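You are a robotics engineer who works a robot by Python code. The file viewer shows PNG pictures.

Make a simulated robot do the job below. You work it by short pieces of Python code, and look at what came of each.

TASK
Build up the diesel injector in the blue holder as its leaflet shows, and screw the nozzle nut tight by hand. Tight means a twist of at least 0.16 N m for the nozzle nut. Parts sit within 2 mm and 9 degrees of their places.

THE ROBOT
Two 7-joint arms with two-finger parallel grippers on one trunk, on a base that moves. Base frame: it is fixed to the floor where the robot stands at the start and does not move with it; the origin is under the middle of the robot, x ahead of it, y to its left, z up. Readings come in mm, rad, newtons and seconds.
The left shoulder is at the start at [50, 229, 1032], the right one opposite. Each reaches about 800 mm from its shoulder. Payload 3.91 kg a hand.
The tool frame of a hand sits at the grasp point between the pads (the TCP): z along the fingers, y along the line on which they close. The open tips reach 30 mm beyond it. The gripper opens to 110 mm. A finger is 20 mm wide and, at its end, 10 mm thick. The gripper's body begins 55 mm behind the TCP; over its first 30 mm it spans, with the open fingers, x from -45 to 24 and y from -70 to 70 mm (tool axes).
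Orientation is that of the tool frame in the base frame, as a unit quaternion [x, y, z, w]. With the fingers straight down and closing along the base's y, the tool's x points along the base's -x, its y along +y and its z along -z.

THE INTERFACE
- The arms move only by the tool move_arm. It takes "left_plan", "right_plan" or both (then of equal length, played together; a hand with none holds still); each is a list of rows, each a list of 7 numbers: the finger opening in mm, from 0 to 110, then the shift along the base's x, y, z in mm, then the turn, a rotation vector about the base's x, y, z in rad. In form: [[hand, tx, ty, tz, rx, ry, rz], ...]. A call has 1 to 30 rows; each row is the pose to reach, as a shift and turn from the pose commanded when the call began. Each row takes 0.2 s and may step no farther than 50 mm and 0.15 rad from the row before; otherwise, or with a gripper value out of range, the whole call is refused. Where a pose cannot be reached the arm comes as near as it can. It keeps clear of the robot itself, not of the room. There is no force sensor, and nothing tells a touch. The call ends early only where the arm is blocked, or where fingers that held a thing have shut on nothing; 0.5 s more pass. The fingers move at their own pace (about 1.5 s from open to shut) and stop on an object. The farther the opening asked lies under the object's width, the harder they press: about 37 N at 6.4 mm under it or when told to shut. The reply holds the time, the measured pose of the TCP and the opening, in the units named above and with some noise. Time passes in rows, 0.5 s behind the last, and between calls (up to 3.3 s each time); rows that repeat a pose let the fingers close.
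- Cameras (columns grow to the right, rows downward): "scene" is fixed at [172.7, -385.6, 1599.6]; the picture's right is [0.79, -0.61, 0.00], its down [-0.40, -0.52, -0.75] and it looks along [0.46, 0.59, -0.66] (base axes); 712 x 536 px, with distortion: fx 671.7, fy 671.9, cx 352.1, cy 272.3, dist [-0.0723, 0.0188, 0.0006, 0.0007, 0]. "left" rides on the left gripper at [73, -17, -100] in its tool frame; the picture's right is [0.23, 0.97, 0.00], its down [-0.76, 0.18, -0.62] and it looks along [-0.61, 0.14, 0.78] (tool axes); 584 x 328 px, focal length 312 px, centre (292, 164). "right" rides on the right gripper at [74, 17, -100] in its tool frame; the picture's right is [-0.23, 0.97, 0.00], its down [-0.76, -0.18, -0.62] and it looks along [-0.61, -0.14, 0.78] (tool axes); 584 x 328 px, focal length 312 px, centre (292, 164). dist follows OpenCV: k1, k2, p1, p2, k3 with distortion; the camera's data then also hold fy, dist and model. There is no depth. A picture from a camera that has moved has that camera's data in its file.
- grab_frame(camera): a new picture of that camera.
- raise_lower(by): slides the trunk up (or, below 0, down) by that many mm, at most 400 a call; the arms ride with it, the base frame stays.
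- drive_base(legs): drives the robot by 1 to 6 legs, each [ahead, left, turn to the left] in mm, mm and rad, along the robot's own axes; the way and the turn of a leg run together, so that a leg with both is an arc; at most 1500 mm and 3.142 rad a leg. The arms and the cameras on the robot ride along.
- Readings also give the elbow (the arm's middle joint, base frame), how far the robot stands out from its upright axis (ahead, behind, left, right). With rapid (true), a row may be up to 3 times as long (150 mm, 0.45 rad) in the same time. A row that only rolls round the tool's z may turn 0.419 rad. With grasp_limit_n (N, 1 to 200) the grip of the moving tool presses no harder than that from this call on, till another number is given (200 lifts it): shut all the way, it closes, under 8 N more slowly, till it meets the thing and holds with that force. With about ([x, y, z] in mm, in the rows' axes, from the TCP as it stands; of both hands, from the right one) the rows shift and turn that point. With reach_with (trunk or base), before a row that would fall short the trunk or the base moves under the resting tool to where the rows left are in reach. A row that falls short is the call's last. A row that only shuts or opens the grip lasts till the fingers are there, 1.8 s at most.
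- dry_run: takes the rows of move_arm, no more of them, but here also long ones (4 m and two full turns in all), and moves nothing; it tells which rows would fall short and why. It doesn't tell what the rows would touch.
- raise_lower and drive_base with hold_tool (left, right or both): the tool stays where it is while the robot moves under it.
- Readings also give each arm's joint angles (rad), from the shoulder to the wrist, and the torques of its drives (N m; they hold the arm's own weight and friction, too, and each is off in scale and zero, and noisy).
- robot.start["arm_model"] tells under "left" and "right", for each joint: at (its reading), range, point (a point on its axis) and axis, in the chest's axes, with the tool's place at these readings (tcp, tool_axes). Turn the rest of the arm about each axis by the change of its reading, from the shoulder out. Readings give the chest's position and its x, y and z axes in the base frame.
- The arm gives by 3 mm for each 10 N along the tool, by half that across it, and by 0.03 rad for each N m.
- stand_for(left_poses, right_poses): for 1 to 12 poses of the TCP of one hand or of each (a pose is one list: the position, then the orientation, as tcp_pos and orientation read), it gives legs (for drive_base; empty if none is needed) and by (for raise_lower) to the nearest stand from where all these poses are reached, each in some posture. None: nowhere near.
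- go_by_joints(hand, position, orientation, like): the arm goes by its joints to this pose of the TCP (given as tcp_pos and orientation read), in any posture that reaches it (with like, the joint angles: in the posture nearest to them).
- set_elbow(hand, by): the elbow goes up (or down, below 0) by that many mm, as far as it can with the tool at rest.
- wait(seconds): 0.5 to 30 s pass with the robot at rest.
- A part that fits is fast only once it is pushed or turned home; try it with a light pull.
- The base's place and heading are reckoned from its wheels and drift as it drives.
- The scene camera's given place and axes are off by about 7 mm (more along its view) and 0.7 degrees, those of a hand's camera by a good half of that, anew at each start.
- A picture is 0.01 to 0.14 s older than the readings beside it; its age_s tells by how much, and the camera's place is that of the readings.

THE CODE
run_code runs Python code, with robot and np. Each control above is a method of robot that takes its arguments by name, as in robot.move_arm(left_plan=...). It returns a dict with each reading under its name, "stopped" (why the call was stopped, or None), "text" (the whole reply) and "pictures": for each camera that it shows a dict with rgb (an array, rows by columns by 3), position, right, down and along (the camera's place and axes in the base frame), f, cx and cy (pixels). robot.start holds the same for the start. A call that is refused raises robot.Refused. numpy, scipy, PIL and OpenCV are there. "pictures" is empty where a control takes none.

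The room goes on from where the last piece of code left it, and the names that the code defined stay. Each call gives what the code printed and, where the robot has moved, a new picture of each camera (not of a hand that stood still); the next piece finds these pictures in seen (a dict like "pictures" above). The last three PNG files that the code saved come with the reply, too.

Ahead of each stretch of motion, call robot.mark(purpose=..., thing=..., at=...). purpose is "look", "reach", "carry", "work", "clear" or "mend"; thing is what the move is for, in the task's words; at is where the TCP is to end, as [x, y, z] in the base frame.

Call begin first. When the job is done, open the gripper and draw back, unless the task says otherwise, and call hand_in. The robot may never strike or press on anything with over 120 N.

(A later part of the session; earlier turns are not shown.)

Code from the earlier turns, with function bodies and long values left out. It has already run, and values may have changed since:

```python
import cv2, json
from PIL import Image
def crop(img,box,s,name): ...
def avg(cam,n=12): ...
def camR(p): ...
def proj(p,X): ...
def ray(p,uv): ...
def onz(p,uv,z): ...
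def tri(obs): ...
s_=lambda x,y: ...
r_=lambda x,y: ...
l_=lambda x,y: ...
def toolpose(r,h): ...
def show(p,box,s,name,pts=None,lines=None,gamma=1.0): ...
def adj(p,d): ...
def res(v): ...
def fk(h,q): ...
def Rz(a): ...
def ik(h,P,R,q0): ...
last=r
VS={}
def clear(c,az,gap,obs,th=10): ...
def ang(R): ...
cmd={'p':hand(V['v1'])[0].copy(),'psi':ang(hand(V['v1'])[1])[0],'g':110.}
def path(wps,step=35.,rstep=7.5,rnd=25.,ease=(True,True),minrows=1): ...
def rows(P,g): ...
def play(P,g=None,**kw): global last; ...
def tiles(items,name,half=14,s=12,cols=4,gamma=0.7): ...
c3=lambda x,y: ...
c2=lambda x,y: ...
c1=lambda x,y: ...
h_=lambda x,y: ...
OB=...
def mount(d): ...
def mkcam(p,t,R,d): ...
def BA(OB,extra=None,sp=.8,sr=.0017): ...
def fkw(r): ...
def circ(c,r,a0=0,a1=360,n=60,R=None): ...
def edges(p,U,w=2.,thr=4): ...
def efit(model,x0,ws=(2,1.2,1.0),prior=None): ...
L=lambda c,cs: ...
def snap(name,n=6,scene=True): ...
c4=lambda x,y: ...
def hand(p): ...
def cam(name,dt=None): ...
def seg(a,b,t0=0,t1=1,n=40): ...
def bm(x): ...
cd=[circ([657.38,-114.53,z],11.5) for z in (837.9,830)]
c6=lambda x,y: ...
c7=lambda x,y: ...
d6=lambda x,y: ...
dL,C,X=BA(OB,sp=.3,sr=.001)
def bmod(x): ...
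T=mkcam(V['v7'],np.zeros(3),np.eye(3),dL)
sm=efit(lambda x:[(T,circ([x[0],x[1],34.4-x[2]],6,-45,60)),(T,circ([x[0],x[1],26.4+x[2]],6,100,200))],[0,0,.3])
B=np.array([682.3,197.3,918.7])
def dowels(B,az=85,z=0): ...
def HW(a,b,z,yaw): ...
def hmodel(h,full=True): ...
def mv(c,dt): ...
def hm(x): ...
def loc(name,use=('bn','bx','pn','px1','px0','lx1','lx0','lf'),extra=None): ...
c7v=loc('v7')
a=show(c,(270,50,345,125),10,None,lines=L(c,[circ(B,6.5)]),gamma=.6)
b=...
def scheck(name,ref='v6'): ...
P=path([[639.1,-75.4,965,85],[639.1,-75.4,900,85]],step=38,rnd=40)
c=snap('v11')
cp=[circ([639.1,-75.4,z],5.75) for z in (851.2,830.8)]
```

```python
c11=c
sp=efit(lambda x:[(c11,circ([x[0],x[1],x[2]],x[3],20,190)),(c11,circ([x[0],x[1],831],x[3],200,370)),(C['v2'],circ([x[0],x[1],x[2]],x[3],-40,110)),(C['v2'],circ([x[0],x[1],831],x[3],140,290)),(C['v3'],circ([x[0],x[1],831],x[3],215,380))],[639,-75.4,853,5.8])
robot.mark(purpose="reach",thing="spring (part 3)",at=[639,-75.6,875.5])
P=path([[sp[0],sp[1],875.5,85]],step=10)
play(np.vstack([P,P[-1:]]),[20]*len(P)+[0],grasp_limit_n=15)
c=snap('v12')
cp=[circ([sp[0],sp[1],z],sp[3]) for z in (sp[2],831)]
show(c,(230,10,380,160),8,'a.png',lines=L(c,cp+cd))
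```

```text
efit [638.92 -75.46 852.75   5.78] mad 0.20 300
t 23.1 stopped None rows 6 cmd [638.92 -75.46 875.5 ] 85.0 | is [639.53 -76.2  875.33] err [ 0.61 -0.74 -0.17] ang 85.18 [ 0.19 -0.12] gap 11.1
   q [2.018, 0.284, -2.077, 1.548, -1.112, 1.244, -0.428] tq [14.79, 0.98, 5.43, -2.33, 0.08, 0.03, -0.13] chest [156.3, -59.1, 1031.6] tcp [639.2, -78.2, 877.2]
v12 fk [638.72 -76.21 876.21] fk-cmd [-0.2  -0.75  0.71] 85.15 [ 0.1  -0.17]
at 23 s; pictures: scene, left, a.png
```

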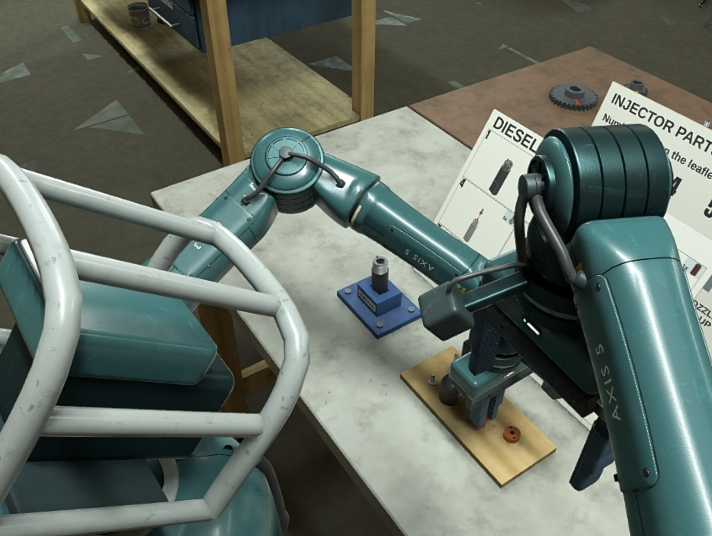

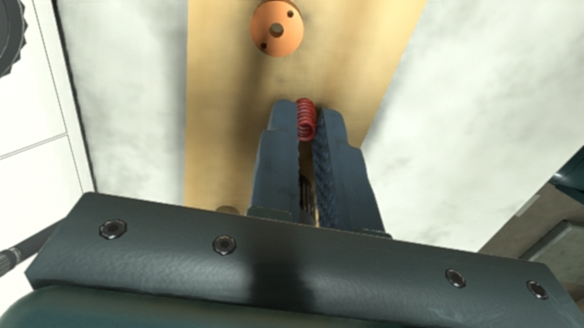

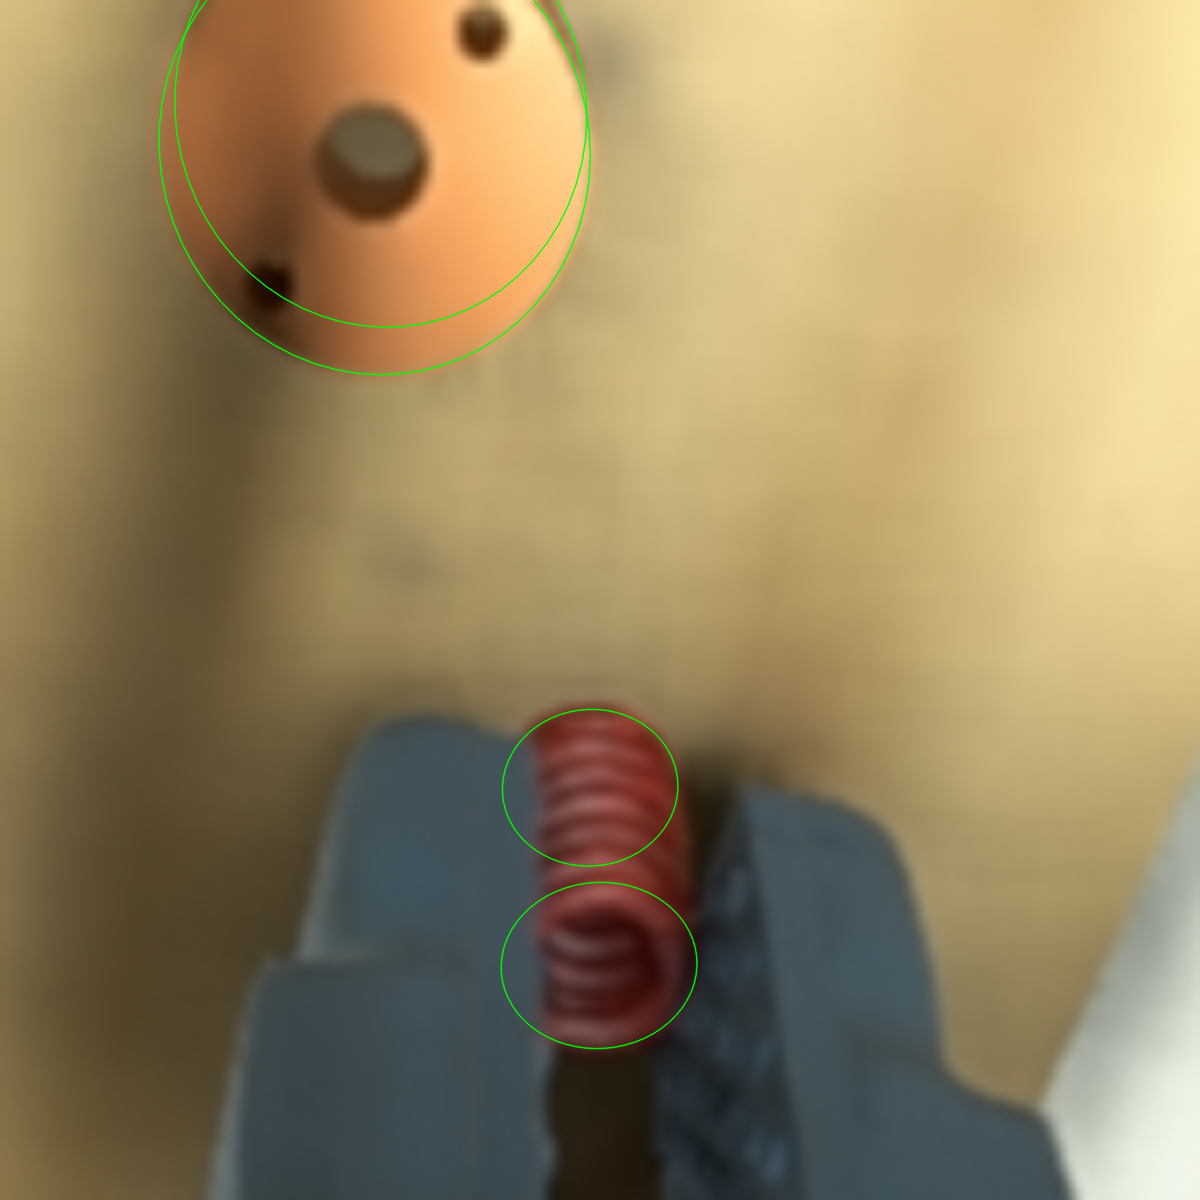

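```python
zb=c['t'][2]-830
robot.mark(purpose="carry",thing="spring (part 3)",at=[682.3,197.1,950.5])
P=path([[sp[0],sp[1],965,85],[682.3,197.1,1005,85],[682.3,197.1,975,85]],step=38,rnd=35)
P=np.vstack([P,[[682.3,197.1,971.5,85]]])
play(P)
c=snap('v13');c=loc('v13')
Tn=lambda c:dict(T,rgb=c['rgb'])
def sprfit(c):
    a=efit(lambda x:[(Tn(c),circ([x[0],x[1],zb-1],5.85,-50,70))],[0,0]);b=efit(lambda x:[(Tn(c),circ([x[0],x[1],zb-22.9],5.85,100,200))],[0,0]);return a,b
a,b=sprfit(c); print('bottom - bore',c['t']+c['R']@[a[0],a[1],zb]-B)
show(c,(270,60,345,150),12,'a.png',lines=L(c,[circ(B,6.5),circ(B,11.4)])+L(T,[circ([*a,zb-1],5.85),circ([*b,zb-22.9],5.85)]))
```

```text
t 26.3 stopped None rows 14 cmd [682.3 197.1 971.5] 85.0 | is [683.26 197.65 970.43] err [ 0.96  0.55 -1.07] ang 85.15 [ 0.27 -0.17] gap 11.1
   q [2.264, 0.92, -2.155, 1.562, -1.176, 1.574, -0.981] tq [11.96, -3.76, 6.2, -2.28, 0.02, 0.06, -0.14] chest [156.3, -59.0, 1031.6] tcp [682.7, 196.4, 970.1]
v13 fk [681.92 197.27 970.93] fk-cmd [-0.38  0.17 -0.57] 85.25 [ 0.11 -0.09]
  efit [-0.07 -0.24 -0.38] mad 0.10 151
v13 tcp [682.05 196.94 970.83] minus cmd [-0.25 -0.16 -0.67]
  efit [ 0.32 -0.3 ] mad 0.10 56
  efit [-0.08 -0.23] mad 0.18 58
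bottom - bore [ 0.11 -0.57  6.28]
at 26 s; pictures: scene, left, a.png
```

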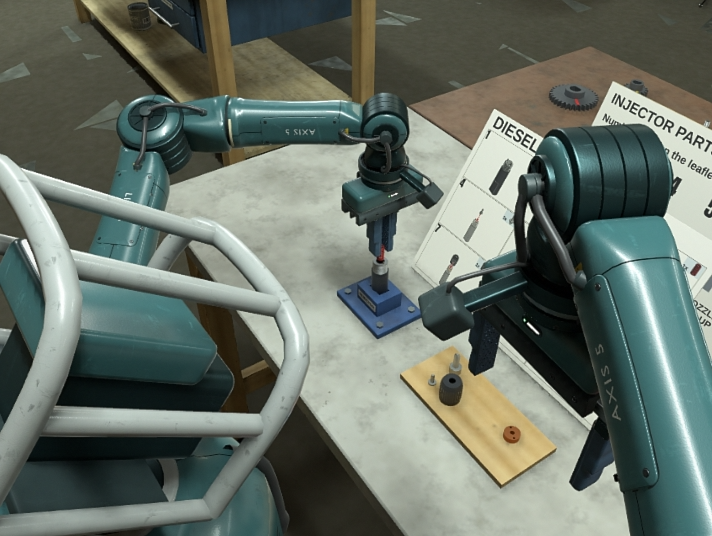

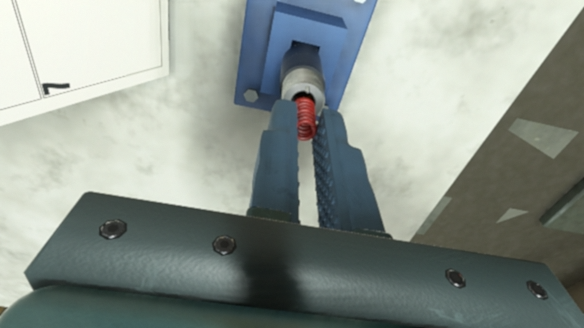

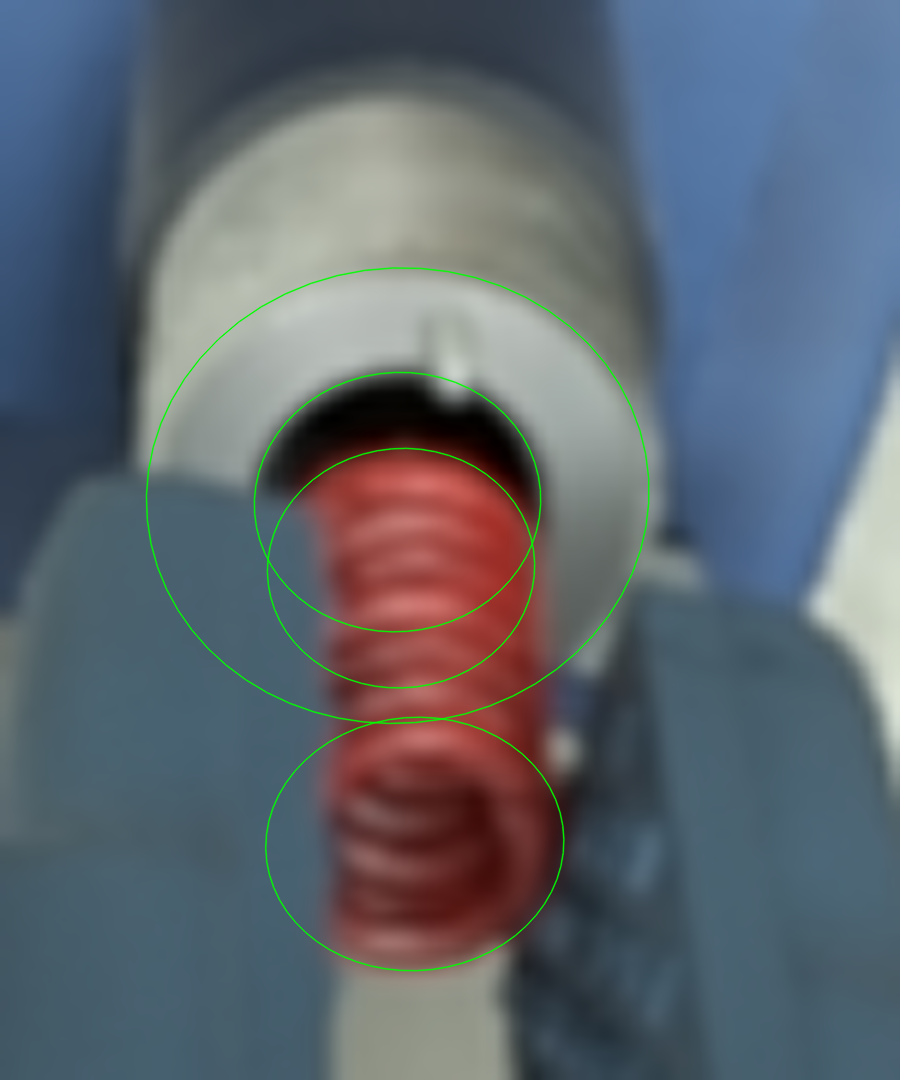

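```python
xy=[682.35,197.45]
play([[*xy,z,85] for z in (969.5,967,964.5,962,959,955,951.5)])
c=snap('v14');c=loc('v14')
b2=efit(lambda x:[(Tn(c),circ([x[0],x[1],zb-22.9],5.85,100,200))],[0,0])
print('bottom - bore',c['t']+c['R']@[a[0],a[1],zb]-B)
show(c,(270,70,345,160),12,'a.png',lines=L(c,[circ(B,6.5),circ(B,11.4)])+L(T,[circ([*b,zb-22.9],5.85)]))
```

```text
t 28.2 stopped None rows 7 cmd [682.35 197.45 951.5 ] 85.0 | is [683.84 198.18 950.84] err [ 1.49  0.73 -0.66] ang 85.19 [ 0.12 -0.13] gap 11.1
   q [2.232, 0.935, -2.162, 1.587, -1.201, 1.536, -0.972] tq [11.5, -4.34, 6.42, -2.03, 0.0, 0.11, -0.15] chest [156.2, -59.1, 1031.6] tcp [682.6, 196.8, 951.9]
v14 fk [681.85 198.1  951.26] fk-cmd [-0.5   0.65 -0.24] 85.23 [ 0.16 -0.07]
  efit [-0.09 -0.09  0.22] mad 0.10 151
v14 tcp [682.01 197.69 951.6 ] minus cmd [-0.34  0.24  0.1 ]
  efit [-0.11 -0.17] mad 0.11 56
bottom - bore [  0.05   0.16 -12.95]
at 28 s; pictures: scene, left, a.png
```

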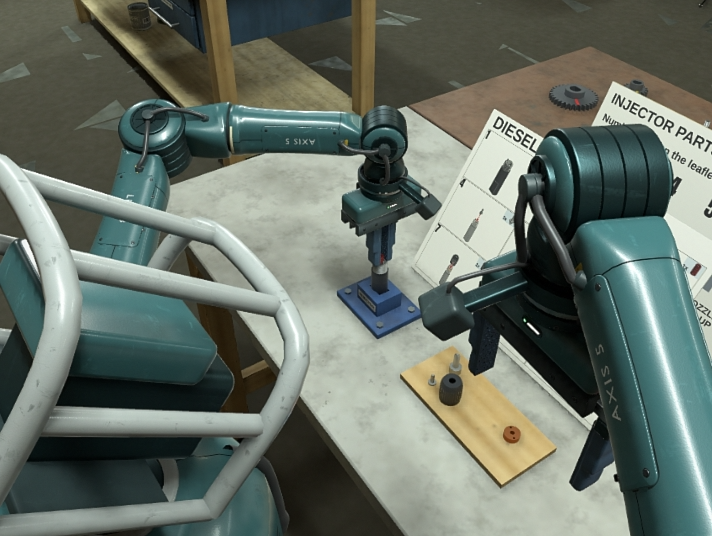

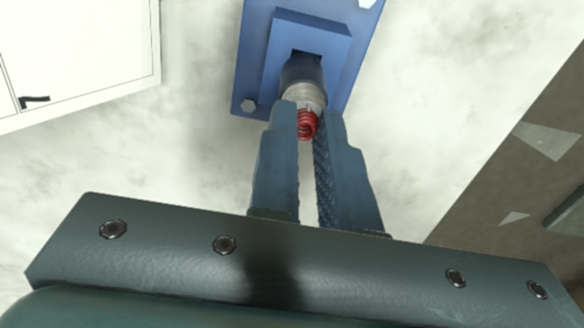

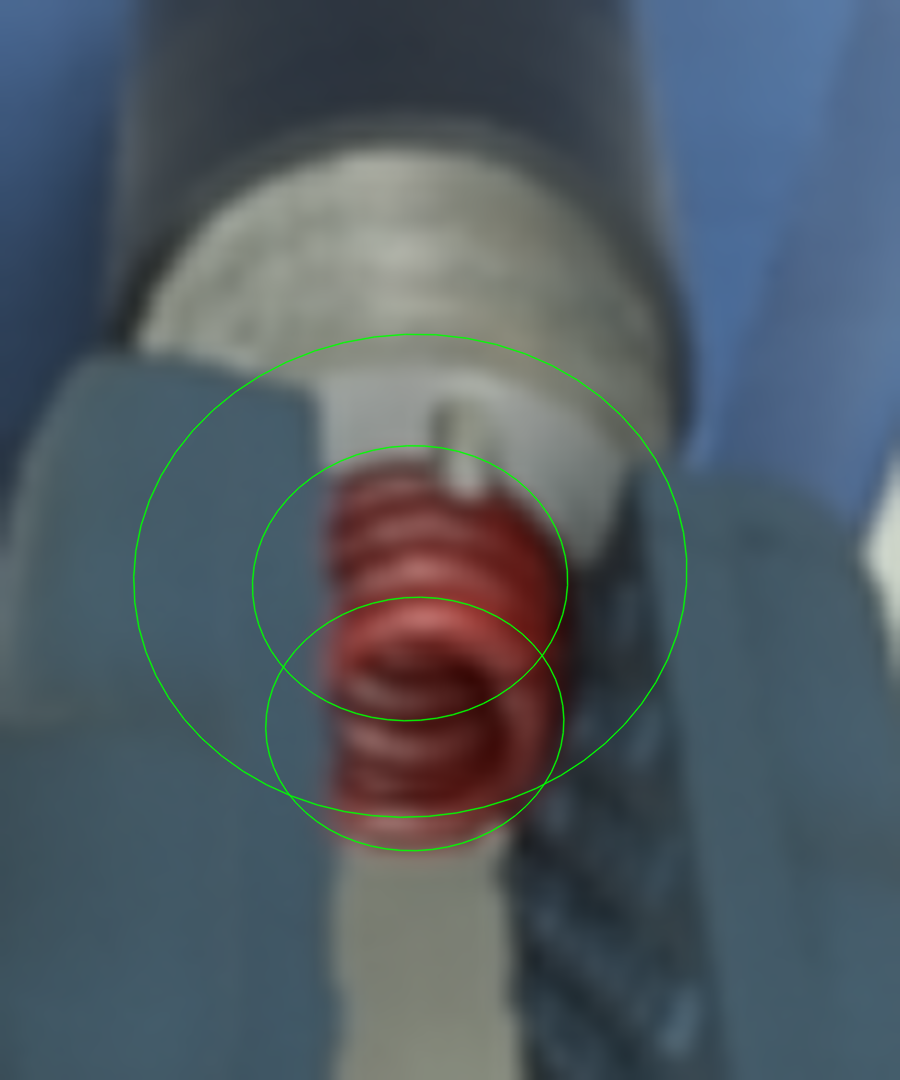

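```python
robot.mark(purpose="clear",thing="spring (part 3)",at=[*xy,985])
P=np.vstack([[[*cmd['p'],85]],path([[*xy,985,85]],step=18)])
play(P,18)
c=snap('v15');c=loc('v15')
def bodyfit(c,z=None):
    z=B[2] if z is None else z
    return efit(lambda x:[(c,circ([*x,z],6.54,-70,40,30)),(c,circ([*x,z],6.54,150,245,30)),(c,circ([*x,z],11.3,190,350)),(c,circ([*x,z],11.3,0,70,30)),(c,circ([*x,z],11.3,95,125,12))],B[:2])
print(bodyfit(c),bodyfit(loc('v10')),bodyfit(c7v))
show(c,(265,45,345,125),13,'a.png',lines=L(c,[circ(B,6.5),circ(B,11.3)]),gamma=.6)
```

```text
t 29.8 stopped None rows 5 cmd [682.35 197.45 985.  ] 85.0 | is [683.24 197.93 987.27] err [0.89 0.48 2.27] ang 85.25 [ 0.16 -0.17] gap 17.9
   q [2.274, 0.918, -2.126, 1.541, -1.169, 1.618, -0.988] tq [12.27, -4.77, 6.28, -2.33, 0.08, 0.12, -0.17] chest [156.2, -59.1, 1031.6] tcp [682.1, 197.2, 987.1]
v15 fk [681.06 198.65 986.35] fk-cmd [-1.29  1.2   1.35] 85.22 [0.08 0.02]
  efit [ 0.46 -0.09  0.49] mad 0.10 151
v15 tcp [681.53 198.56 986.84] minus cmd [-0.82  1.11  1.84]
  efit [682.27 197.51] mad 0.22 158
  efit [-0.32 -0.06  0.54] mad 0.10 151
v10 tcp [680.84 197.34 986.72] minus cmd [-1.26  0.09  1.72]
  efit [682.11 197.48] mad 0.12 144
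  efit [682.22 197.45] mad 0.11 148
[682.27 197.51] [682.11 197.48] [682.22 197.45]
at 30 s; pictures: scene, left, a.png
```

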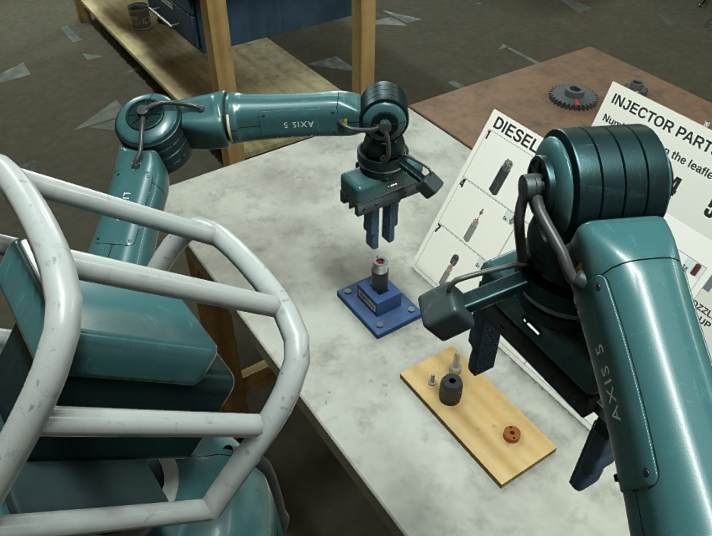

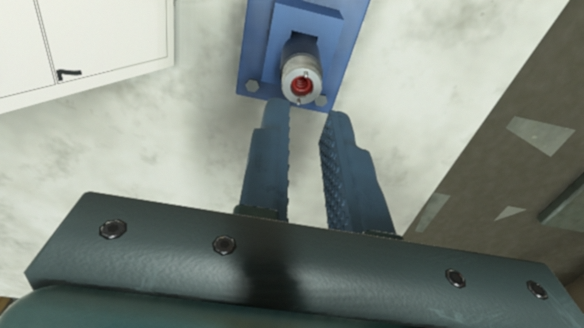

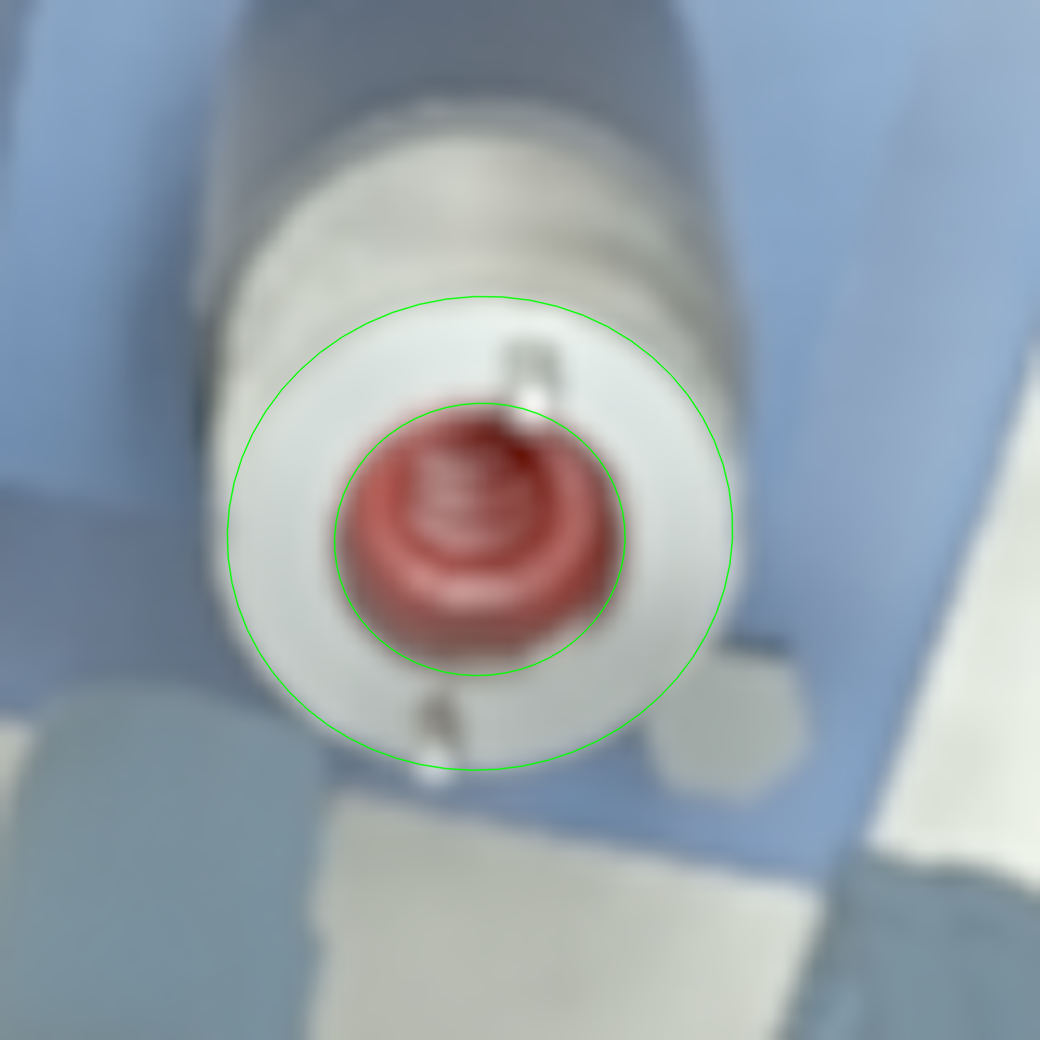

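```python
scheck('v15','v10')
robot.mark(purpose="reach",thing="pressure pin (part 4)",at=[635.6,20.1,870])
P=path([[635.6,20.1,965,100],[635.6,20.1,903,100]],step=36,rnd=40)
play(P,18)
c=snap('v16');scheck('v16','v10')
cpin=[circ([635.6,20.1,z],r) for z,r in((830,5.9),(832.8,5.9),(846.8,2.4))]
cn=[circ([677.5,15.75,z],r) for z,r in((830,8.5),(839,8.5),(864,4))]
show(c,(200,20,380,160),8,'a.png',lines=L(c,cpin+cn),gamma=.7)
show(c,(200,20,380,160),8,'b.png',gamma=.7)
```

```text
{'pin': (0, 0, 1.0), 'noz': (0, 0, 1.0), 'nut': (0, 0, 1.0), 'spring': (-24, -28, 0.54), 'disc': (0, 0, 1.0), 'body': (0, 0, 0.97)}
t 32.0 stopped None rows 9 cmd [635.6  20.1 903. ] 100.0 | is [635.38  21.68 903.7 ] err [-0.22  1.58  0.7 ] ang 100.07 [0.11 0.14] gap 17.9
   q [2.136, 0.572, -2.128, 1.745, -1.129, 1.293, -0.267] tq [12.98, -0.44, 5.76, -2.14, 0.02, -0.05, -0.1] chest [155.8, -60.2, 1033.1] tcp [634.3, 20.6, 903.5]
v16 fk [634.45  21.62 903.3 ] fk-cmd [-1.15  1.52  0.3 ] 100.12 [0.01 0.17]
{'pin': (-30, -22, 0.6), 'noz': (0, 0, 0.62), 'nut': (0, 0, 0.98), 'spring': (-25, -26, 0.52), 'disc': (0, 0, 1.0), 'body': (0, 0, 0.92)}
at 32 s; pictures: scene, left, a.png, b.png
```

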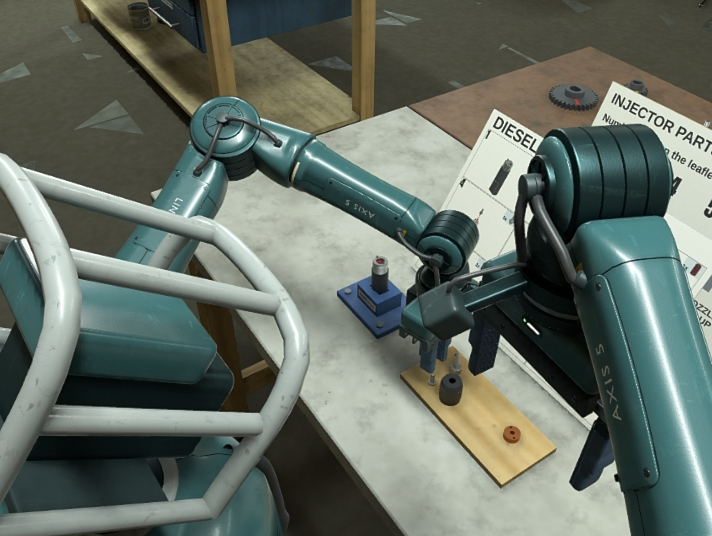

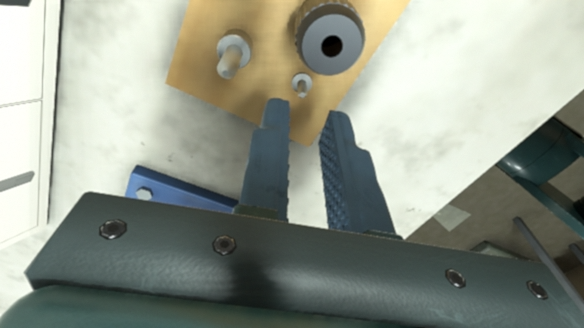

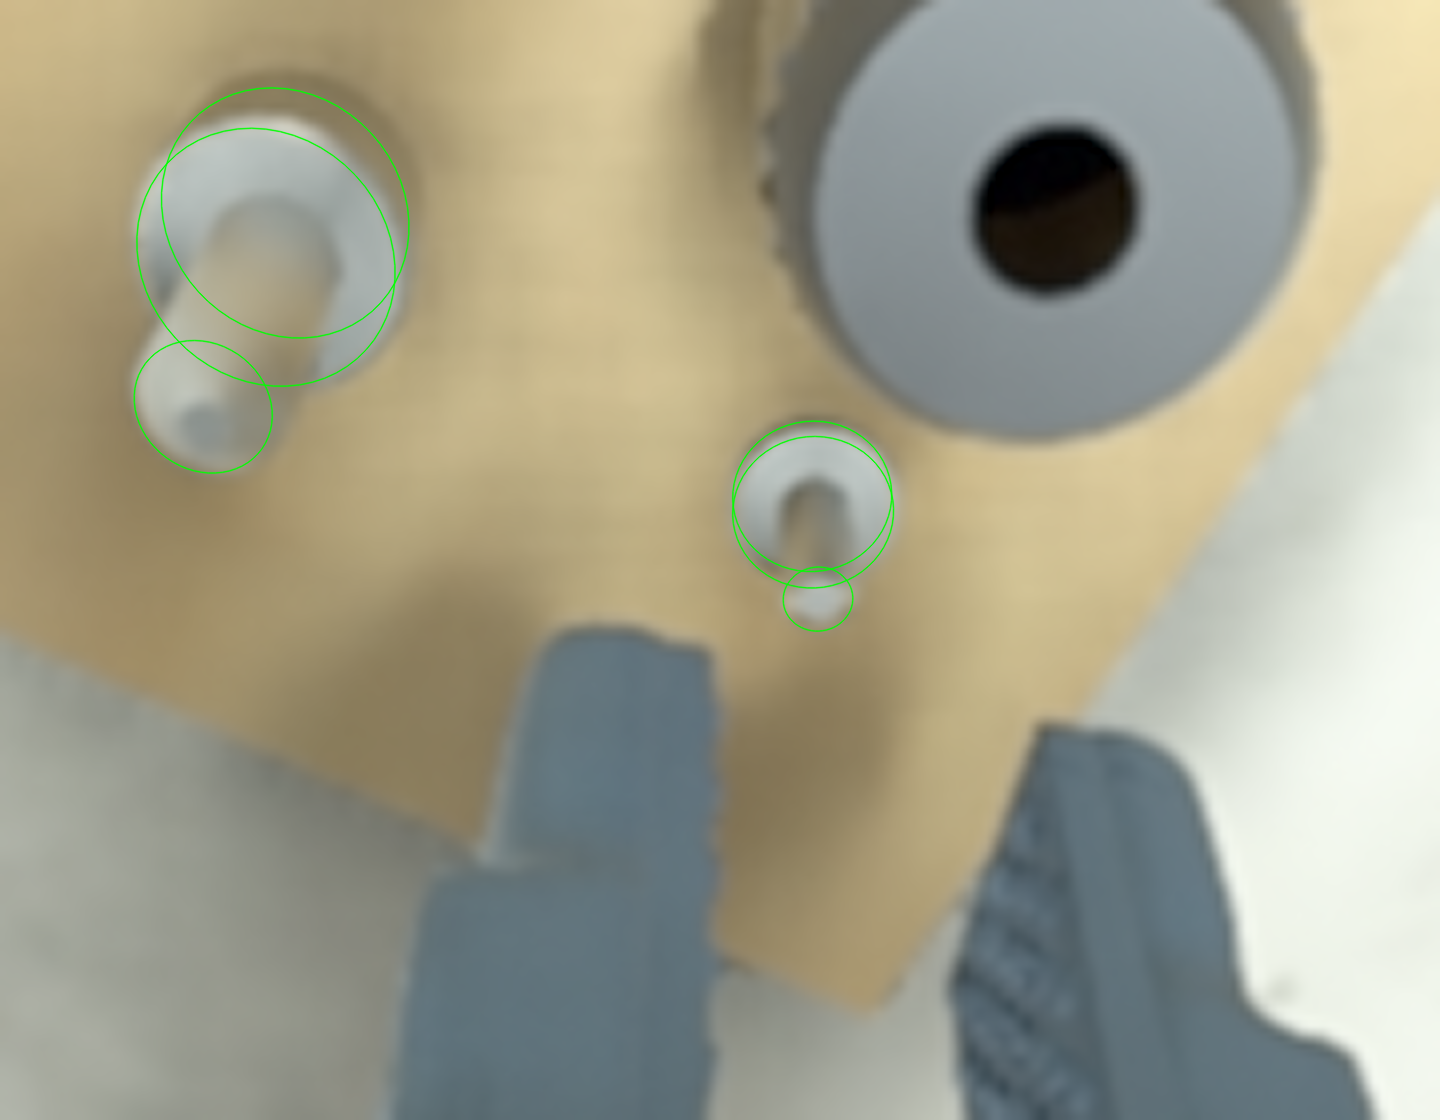

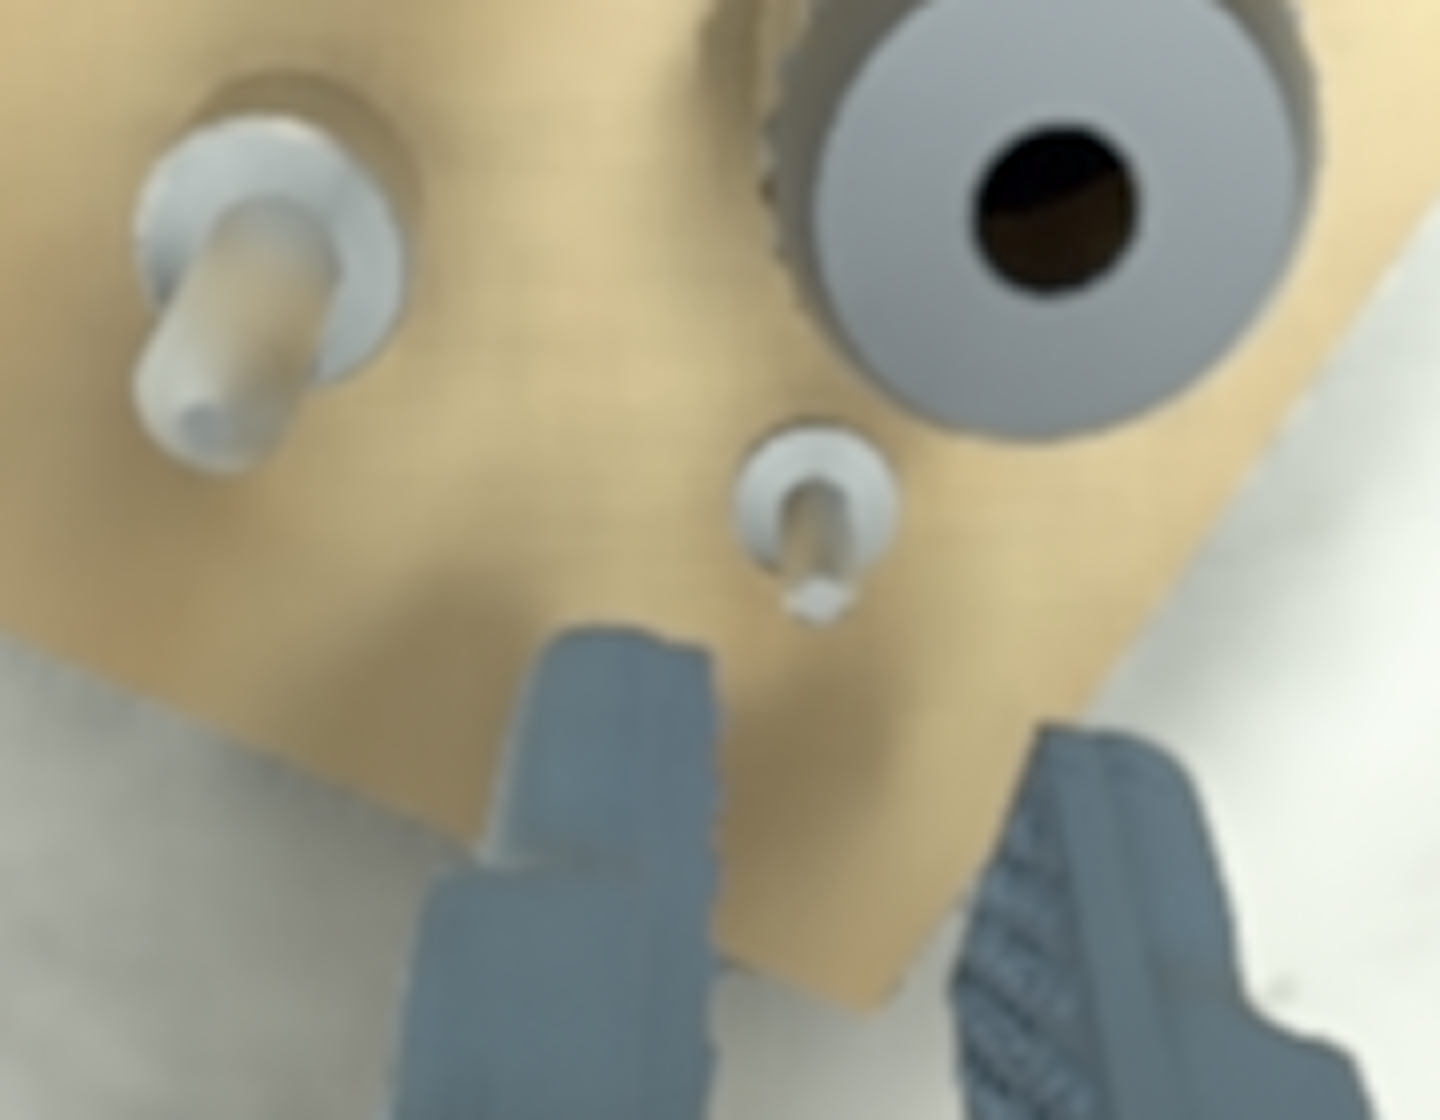

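```python
c16=lambda x,y:(200+x/8,20+y/8)
for k,uv in dict(noz_top=c16(206,427),noz_sh=c16(269,254),pin_top=c16(819,599),pin_fl=c16(816,503),board_nl=c16(872,1018),board_fl=(165.3,83.7),bolt_fr=(144.5,194.8)).items(): OB[k]['v16']=uv
del OB['bolt_fr']['v16'],OB['board_fl']['v16']
OB['nut2']={'S':(400+(1154-840)/6,330+303/6),'v3':c3(905,1024),'v16':c16(1056,211)}
import io,contextlib
buf=io.StringIO()
with contextlib.redirect_stdout(buf): dL2,C2,X2=BA(OB,sp=.3,sr=.001)
print('\n'.join(l for l in buf.getvalue().split('\n') if l.startswith(('d ','v16','pin','noz','nut','body','cost'))))
k=C2['v16']
pf=efit(lambda x:[(k,circ([x[0],x[1],832.6],x[2],160,430))],[635.6,19.8,5.9])
nz=efit(lambda x:[(k,circ([x[0],x[1],839.3],x[2],130,410))],[677.4,15.5,8.7])
nt=efit(lambda x:[(k,circ([x[0],x[1],867],x[2])),(k,circ([x[0],x[1],867],x[3]))],[638,-14.6,4.4,12.8])
show(k,(280,0,385,100),11,'a.png',lines=L(k,[circ([*nt[:2],z],r) for z,r in ((830,15.5),(858,15.5),(867,nt[3]))]))
```

```text
cost 44.70570442516823 n 161
d [-5.97 -1.32 -3.99] [ 0.15 -0.09 -0.13] sd [0.24 0.23 0.5 ] [0.08 0.08 0.08] fing [-0.55  0.99] cam [  75.48  -23.61 -102.1 ]
v16 [0.1  0.2  0.03] [0.01 0.   0.01] [634.55  21.82 903.33]
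nut_top [657.16 -39.37 867.12] {'S': [0.1, -0.1], 'v0': [0.1, -0.1], 'v1': [0.1, 0.3], 'v2': [0.1, -0.1]}
pin_top [635.65  20.   847.01] {'S': [0.1, -0.0], 'v0': [-0.1, 0.2], 'v1': [0.2, 0.4], 'v2': [-0.2, -0.1], 'v16': [0.2, -0.2]}
pin_fl [635.72  19.84 832.29] {'S': [0.1, -0.1], 'v0': [-0.0, 0.0], 'v1': [0.1, -0.2], 'v2': [-0.1, -0.8], 'v16': [-0.0, 0.3]}
noz_top [677.21  15.56 867.18] {'S': [0.1, 0.1], 'v1': [-0.1, -0.3], 'v2': [-0.1, 0.3], 'v16': [-0.4, -0.2]}
noz_sh [677.57  15.52 839.01] {'S': [-0.1, 0.1], 'v0': [-0.1, 0.1], 'v1': [0.1, 0.1], 'v2': [-0.0, -0.2], 'v16': [0.1, 0.1]}
body_top [682.36 197.16 918.45] {'S': [-0.1, 0.0], 'v1': [-0.1, 0.0], 'v6': [0.0, 0.0], 'v7': [-0.0, -0.0]}
nut2 [637.88 -14.5  866.98] {'S': [-0.2, 0.0], 'v3': [0.1, 0.1], 'v16': [-0.1, -0.1]}
  efit [635.64  20.     6.01] mad 0.10 60
  efit [677.6   15.54   8.76] mad 0.10 57
  efit [637.83 -14.4    4.6   13.03] mad 0.09 112
at 32 s; pictures: a.png
```

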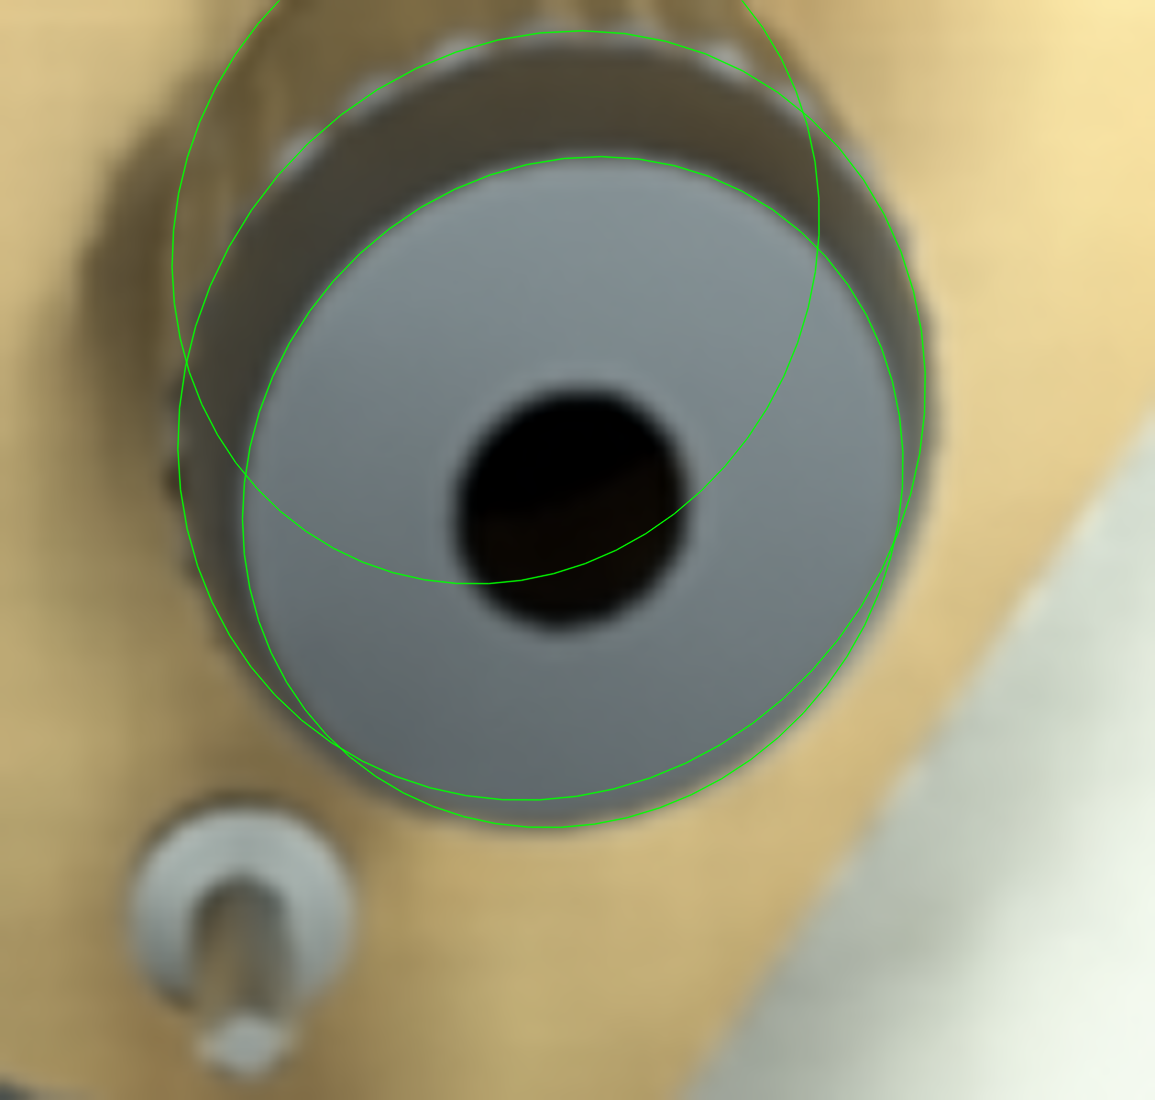

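```python
robot.mark(purpose="reach",thing="pressure pin (part 4)",at=[635.7,20,869.5])
P=path([[635.9,19.7,869.3,100]],step=11)
play(P,13)
c=snap('v17')
def locnut(name):
    c0=cam(name)
    dt=efit(lambda x:[(mv(c0,x),P) for P in (circ([*nt[:2],867],nt[2]),circ([*nt[:2],867],nt[3],170,380),circ([*nz[:2],839.3],nz[2],130,400))],np.zeros(3),prior=lambda x:x*[.2,.2,1])
    c=mv(c0,dt);print('tcp',c['t'],c['t']-cmd['p']);return c
c=locnut('v17')
cpin=[circ([635.65,20.0,z],r) for z,r in((832.4,6),(847,2.5))]
show(c,(200,20,400,170),7,'a.png',lines=L(c,cpin+[circ([*nt[:2],867],nt[3]),circ([*nz[:2],839.3],nz[2])]),gamma=.7)
```

```text
t 33.6 stopped None rows 6 cmd [635.9  19.7 869.3] 100.0 | is [636.78  19.23 868.19] err [ 0.88 -0.47 -1.11] ang 100.18 [-0.01  0.18] gap 13.9
   q [2.089, 0.553, -2.175, 1.754, -1.169, 1.213, -0.25] tq [13.17, -1.09, 5.63, -2.01, -0.02, -0.02, -0.06] chest [155.8, -60.2, 1032.8] tcp [635.0, 18.9, 869.2]
v17 fk [635.52  20.02 869.07] fk-cmd [-0.38  0.32 -0.23] 100.18 [0.   0.19]
  efit [-0.21 -0.11 -0.  ] mad 0.19 163
tcp [635.49  19.75 869.18] [-0.41  0.05 -0.12]
at 34 s; pictures: scene, left, a.png
```

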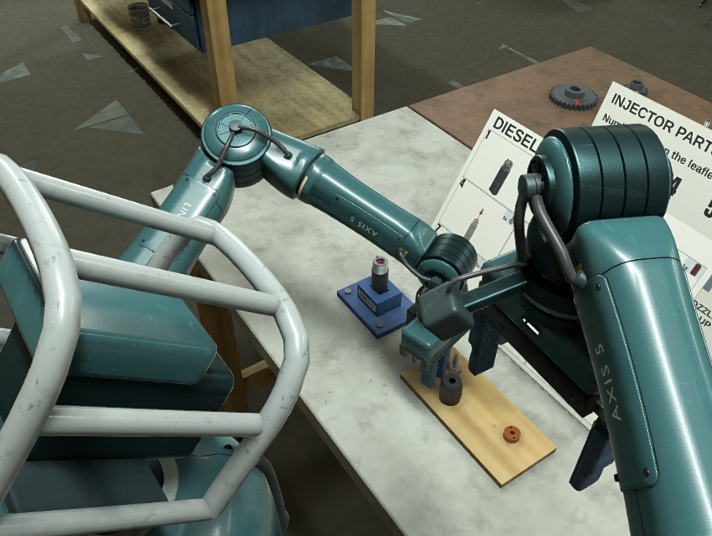

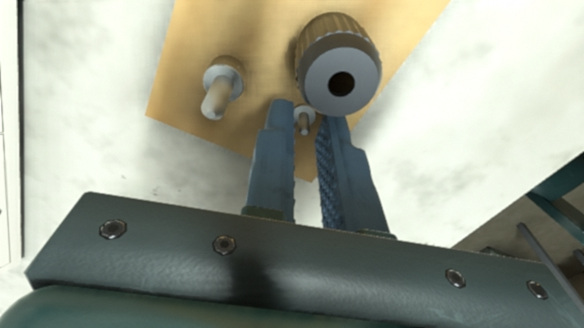

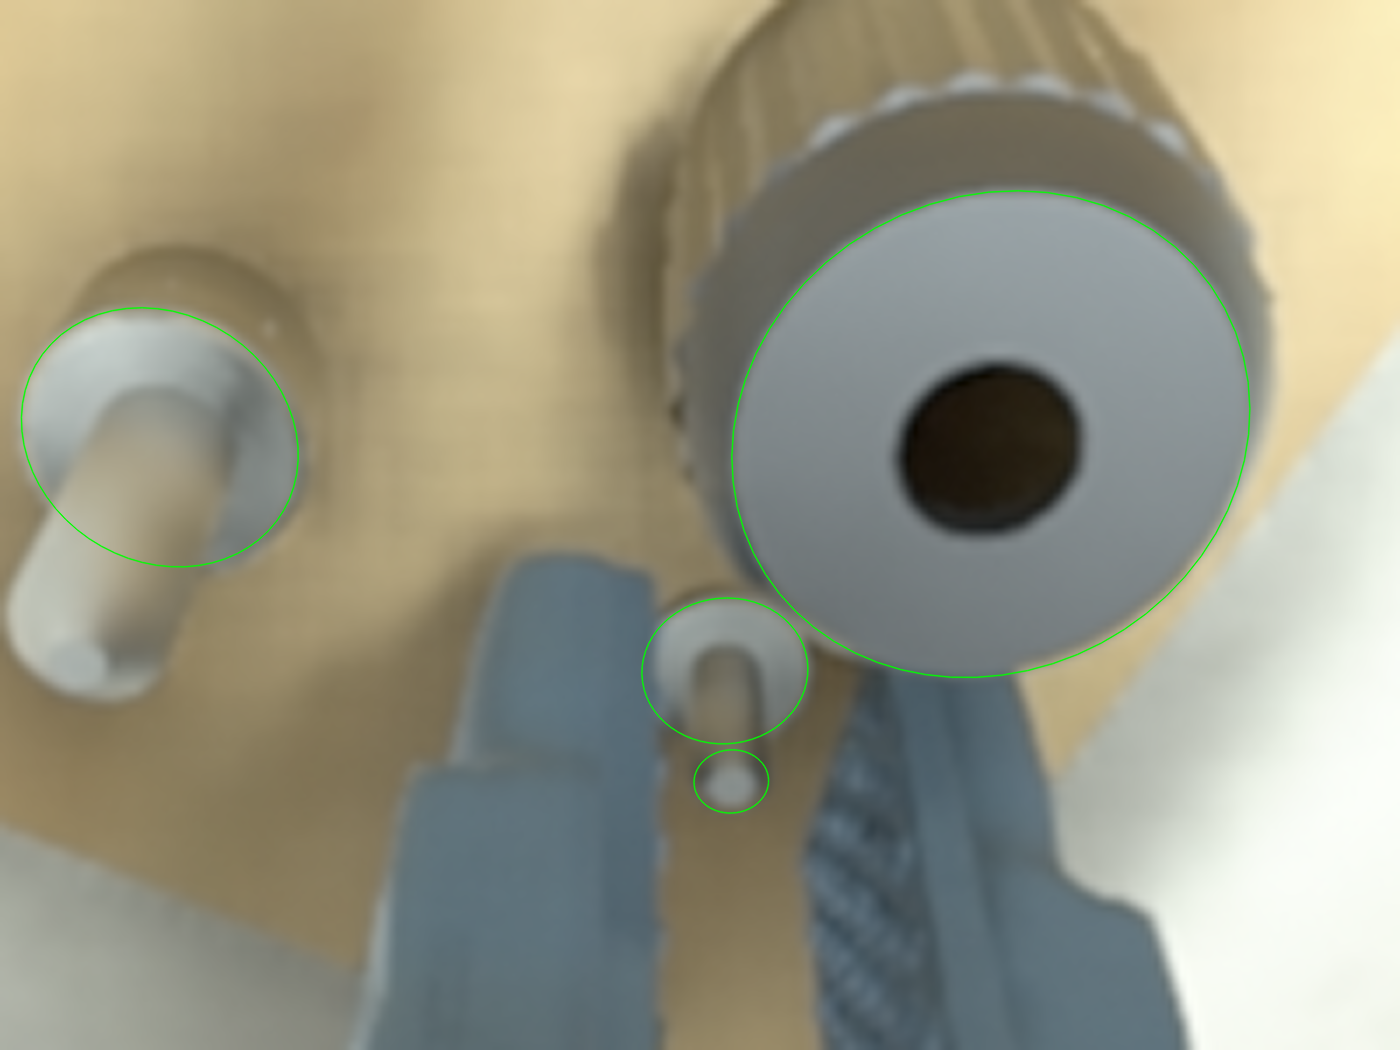

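```python
c17=c
play([[*cmd['p'],100]],0,grasp_limit_n=15)
c=snap('v18',scene=False);c18=locnut('v18')
show(c18,(270,80,345,160),8,'b.png',lines=L(c18,cpin),gamma=.7)
if 2<last['left_finger_gap']<6:
    robot.mark(purpose="carry",thing="pressure pin (part 4)",at=[682.3,197,956])
    x0,y0,z0=cmd['p']; sv=dict(cmd); cmd['p']=np.array([x0,y0,z0+10])
    P=path([[x0,y0,965,100],[682.4,197.0,1010,85],[682.4,197.0,979,85]],step=34,rnd=35); cmd.update(sv)
    P=np.vstack([[[x0,y0,z0+3.5,100],[x0,y0,z0+10,100]],P,[[682.4,197.0,976,85]]])
    play(P)
    c=snap('v19');c=loc('v19')
    pt=c17['R'].T@(np.array([635.65,20,832.4])-c17['t']);print('flange top in tool',pt)
    show(c,(270,60,345,150),12,'a.png',lines=L(c,[circ(B,6.5),circ(B,11.4)])+L(T,[circ(pt,6),circ(pt+[0,0,2.5],6),circ(pt-[0,0,14.6],2.5)]),gamma=.7)
    show(VS['v19'],(360,230,405,285),16,'c.png')
```

```text
t 34.7 stopped None rows 1 cmd [635.9  19.7 869.3] 100.0 | is [636.68  19.27 868.11] err [ 0.78 -0.43 -1.19] ang 100.16 [0.01 0.19] gap 4.7
   q [2.089, 0.553, -2.175, 1.754, -1.169, 1.213, -0.25] tq [13.51, -0.55, 5.87, -1.94, 0.06, 0.06, -0.08] chest [155.9, -60.2, 1032.8] tcp [634.9, 18.8, 869.2]
v18 fk [635.52  20.02 869.07] fk-cmd [-0.38  0.32 -0.23] 100.18 [0.   0.19]
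  efit [-0.41 -0.11 -0.4 ] mad 0.19 158
tcp [635.3   19.75 868.79] [-0.6   0.05 -0.51]
t 37.8 stopped None rows 14 cmd [682.4 197.  976. ] 85.0 | is [684.04 195.94 976.22] err [ 1.64 -1.06  0.22] ang 84.94 [0.24 0.01] gap 4.7
   q [2.264, 0.913, -2.143, 1.548, -1.173, 1.592, -0.99] tq [11.74, -4.11, 6.17, -1.84, 0.07, -0.03, -0.09] chest [156.8, -59.0, 1032.7] tcp [684.2, 196.4, 975.4]
v19 fk [682.76 196.9  976.55] fk-cmd [ 0.36 -0.1   0.55] 84.9 [0.27 0.05]
  efit [ 0.49 -0.28  0.1 ] mad 0.10 151
v19 tcp [683.07 196.67 976.38] minus cmd [ 0.67 -0.33  0.38]
flange top in tool [-0.2  -0.31 36.78]
at 38 s; pictures: scene, left, b.png, a.png, c.png
```

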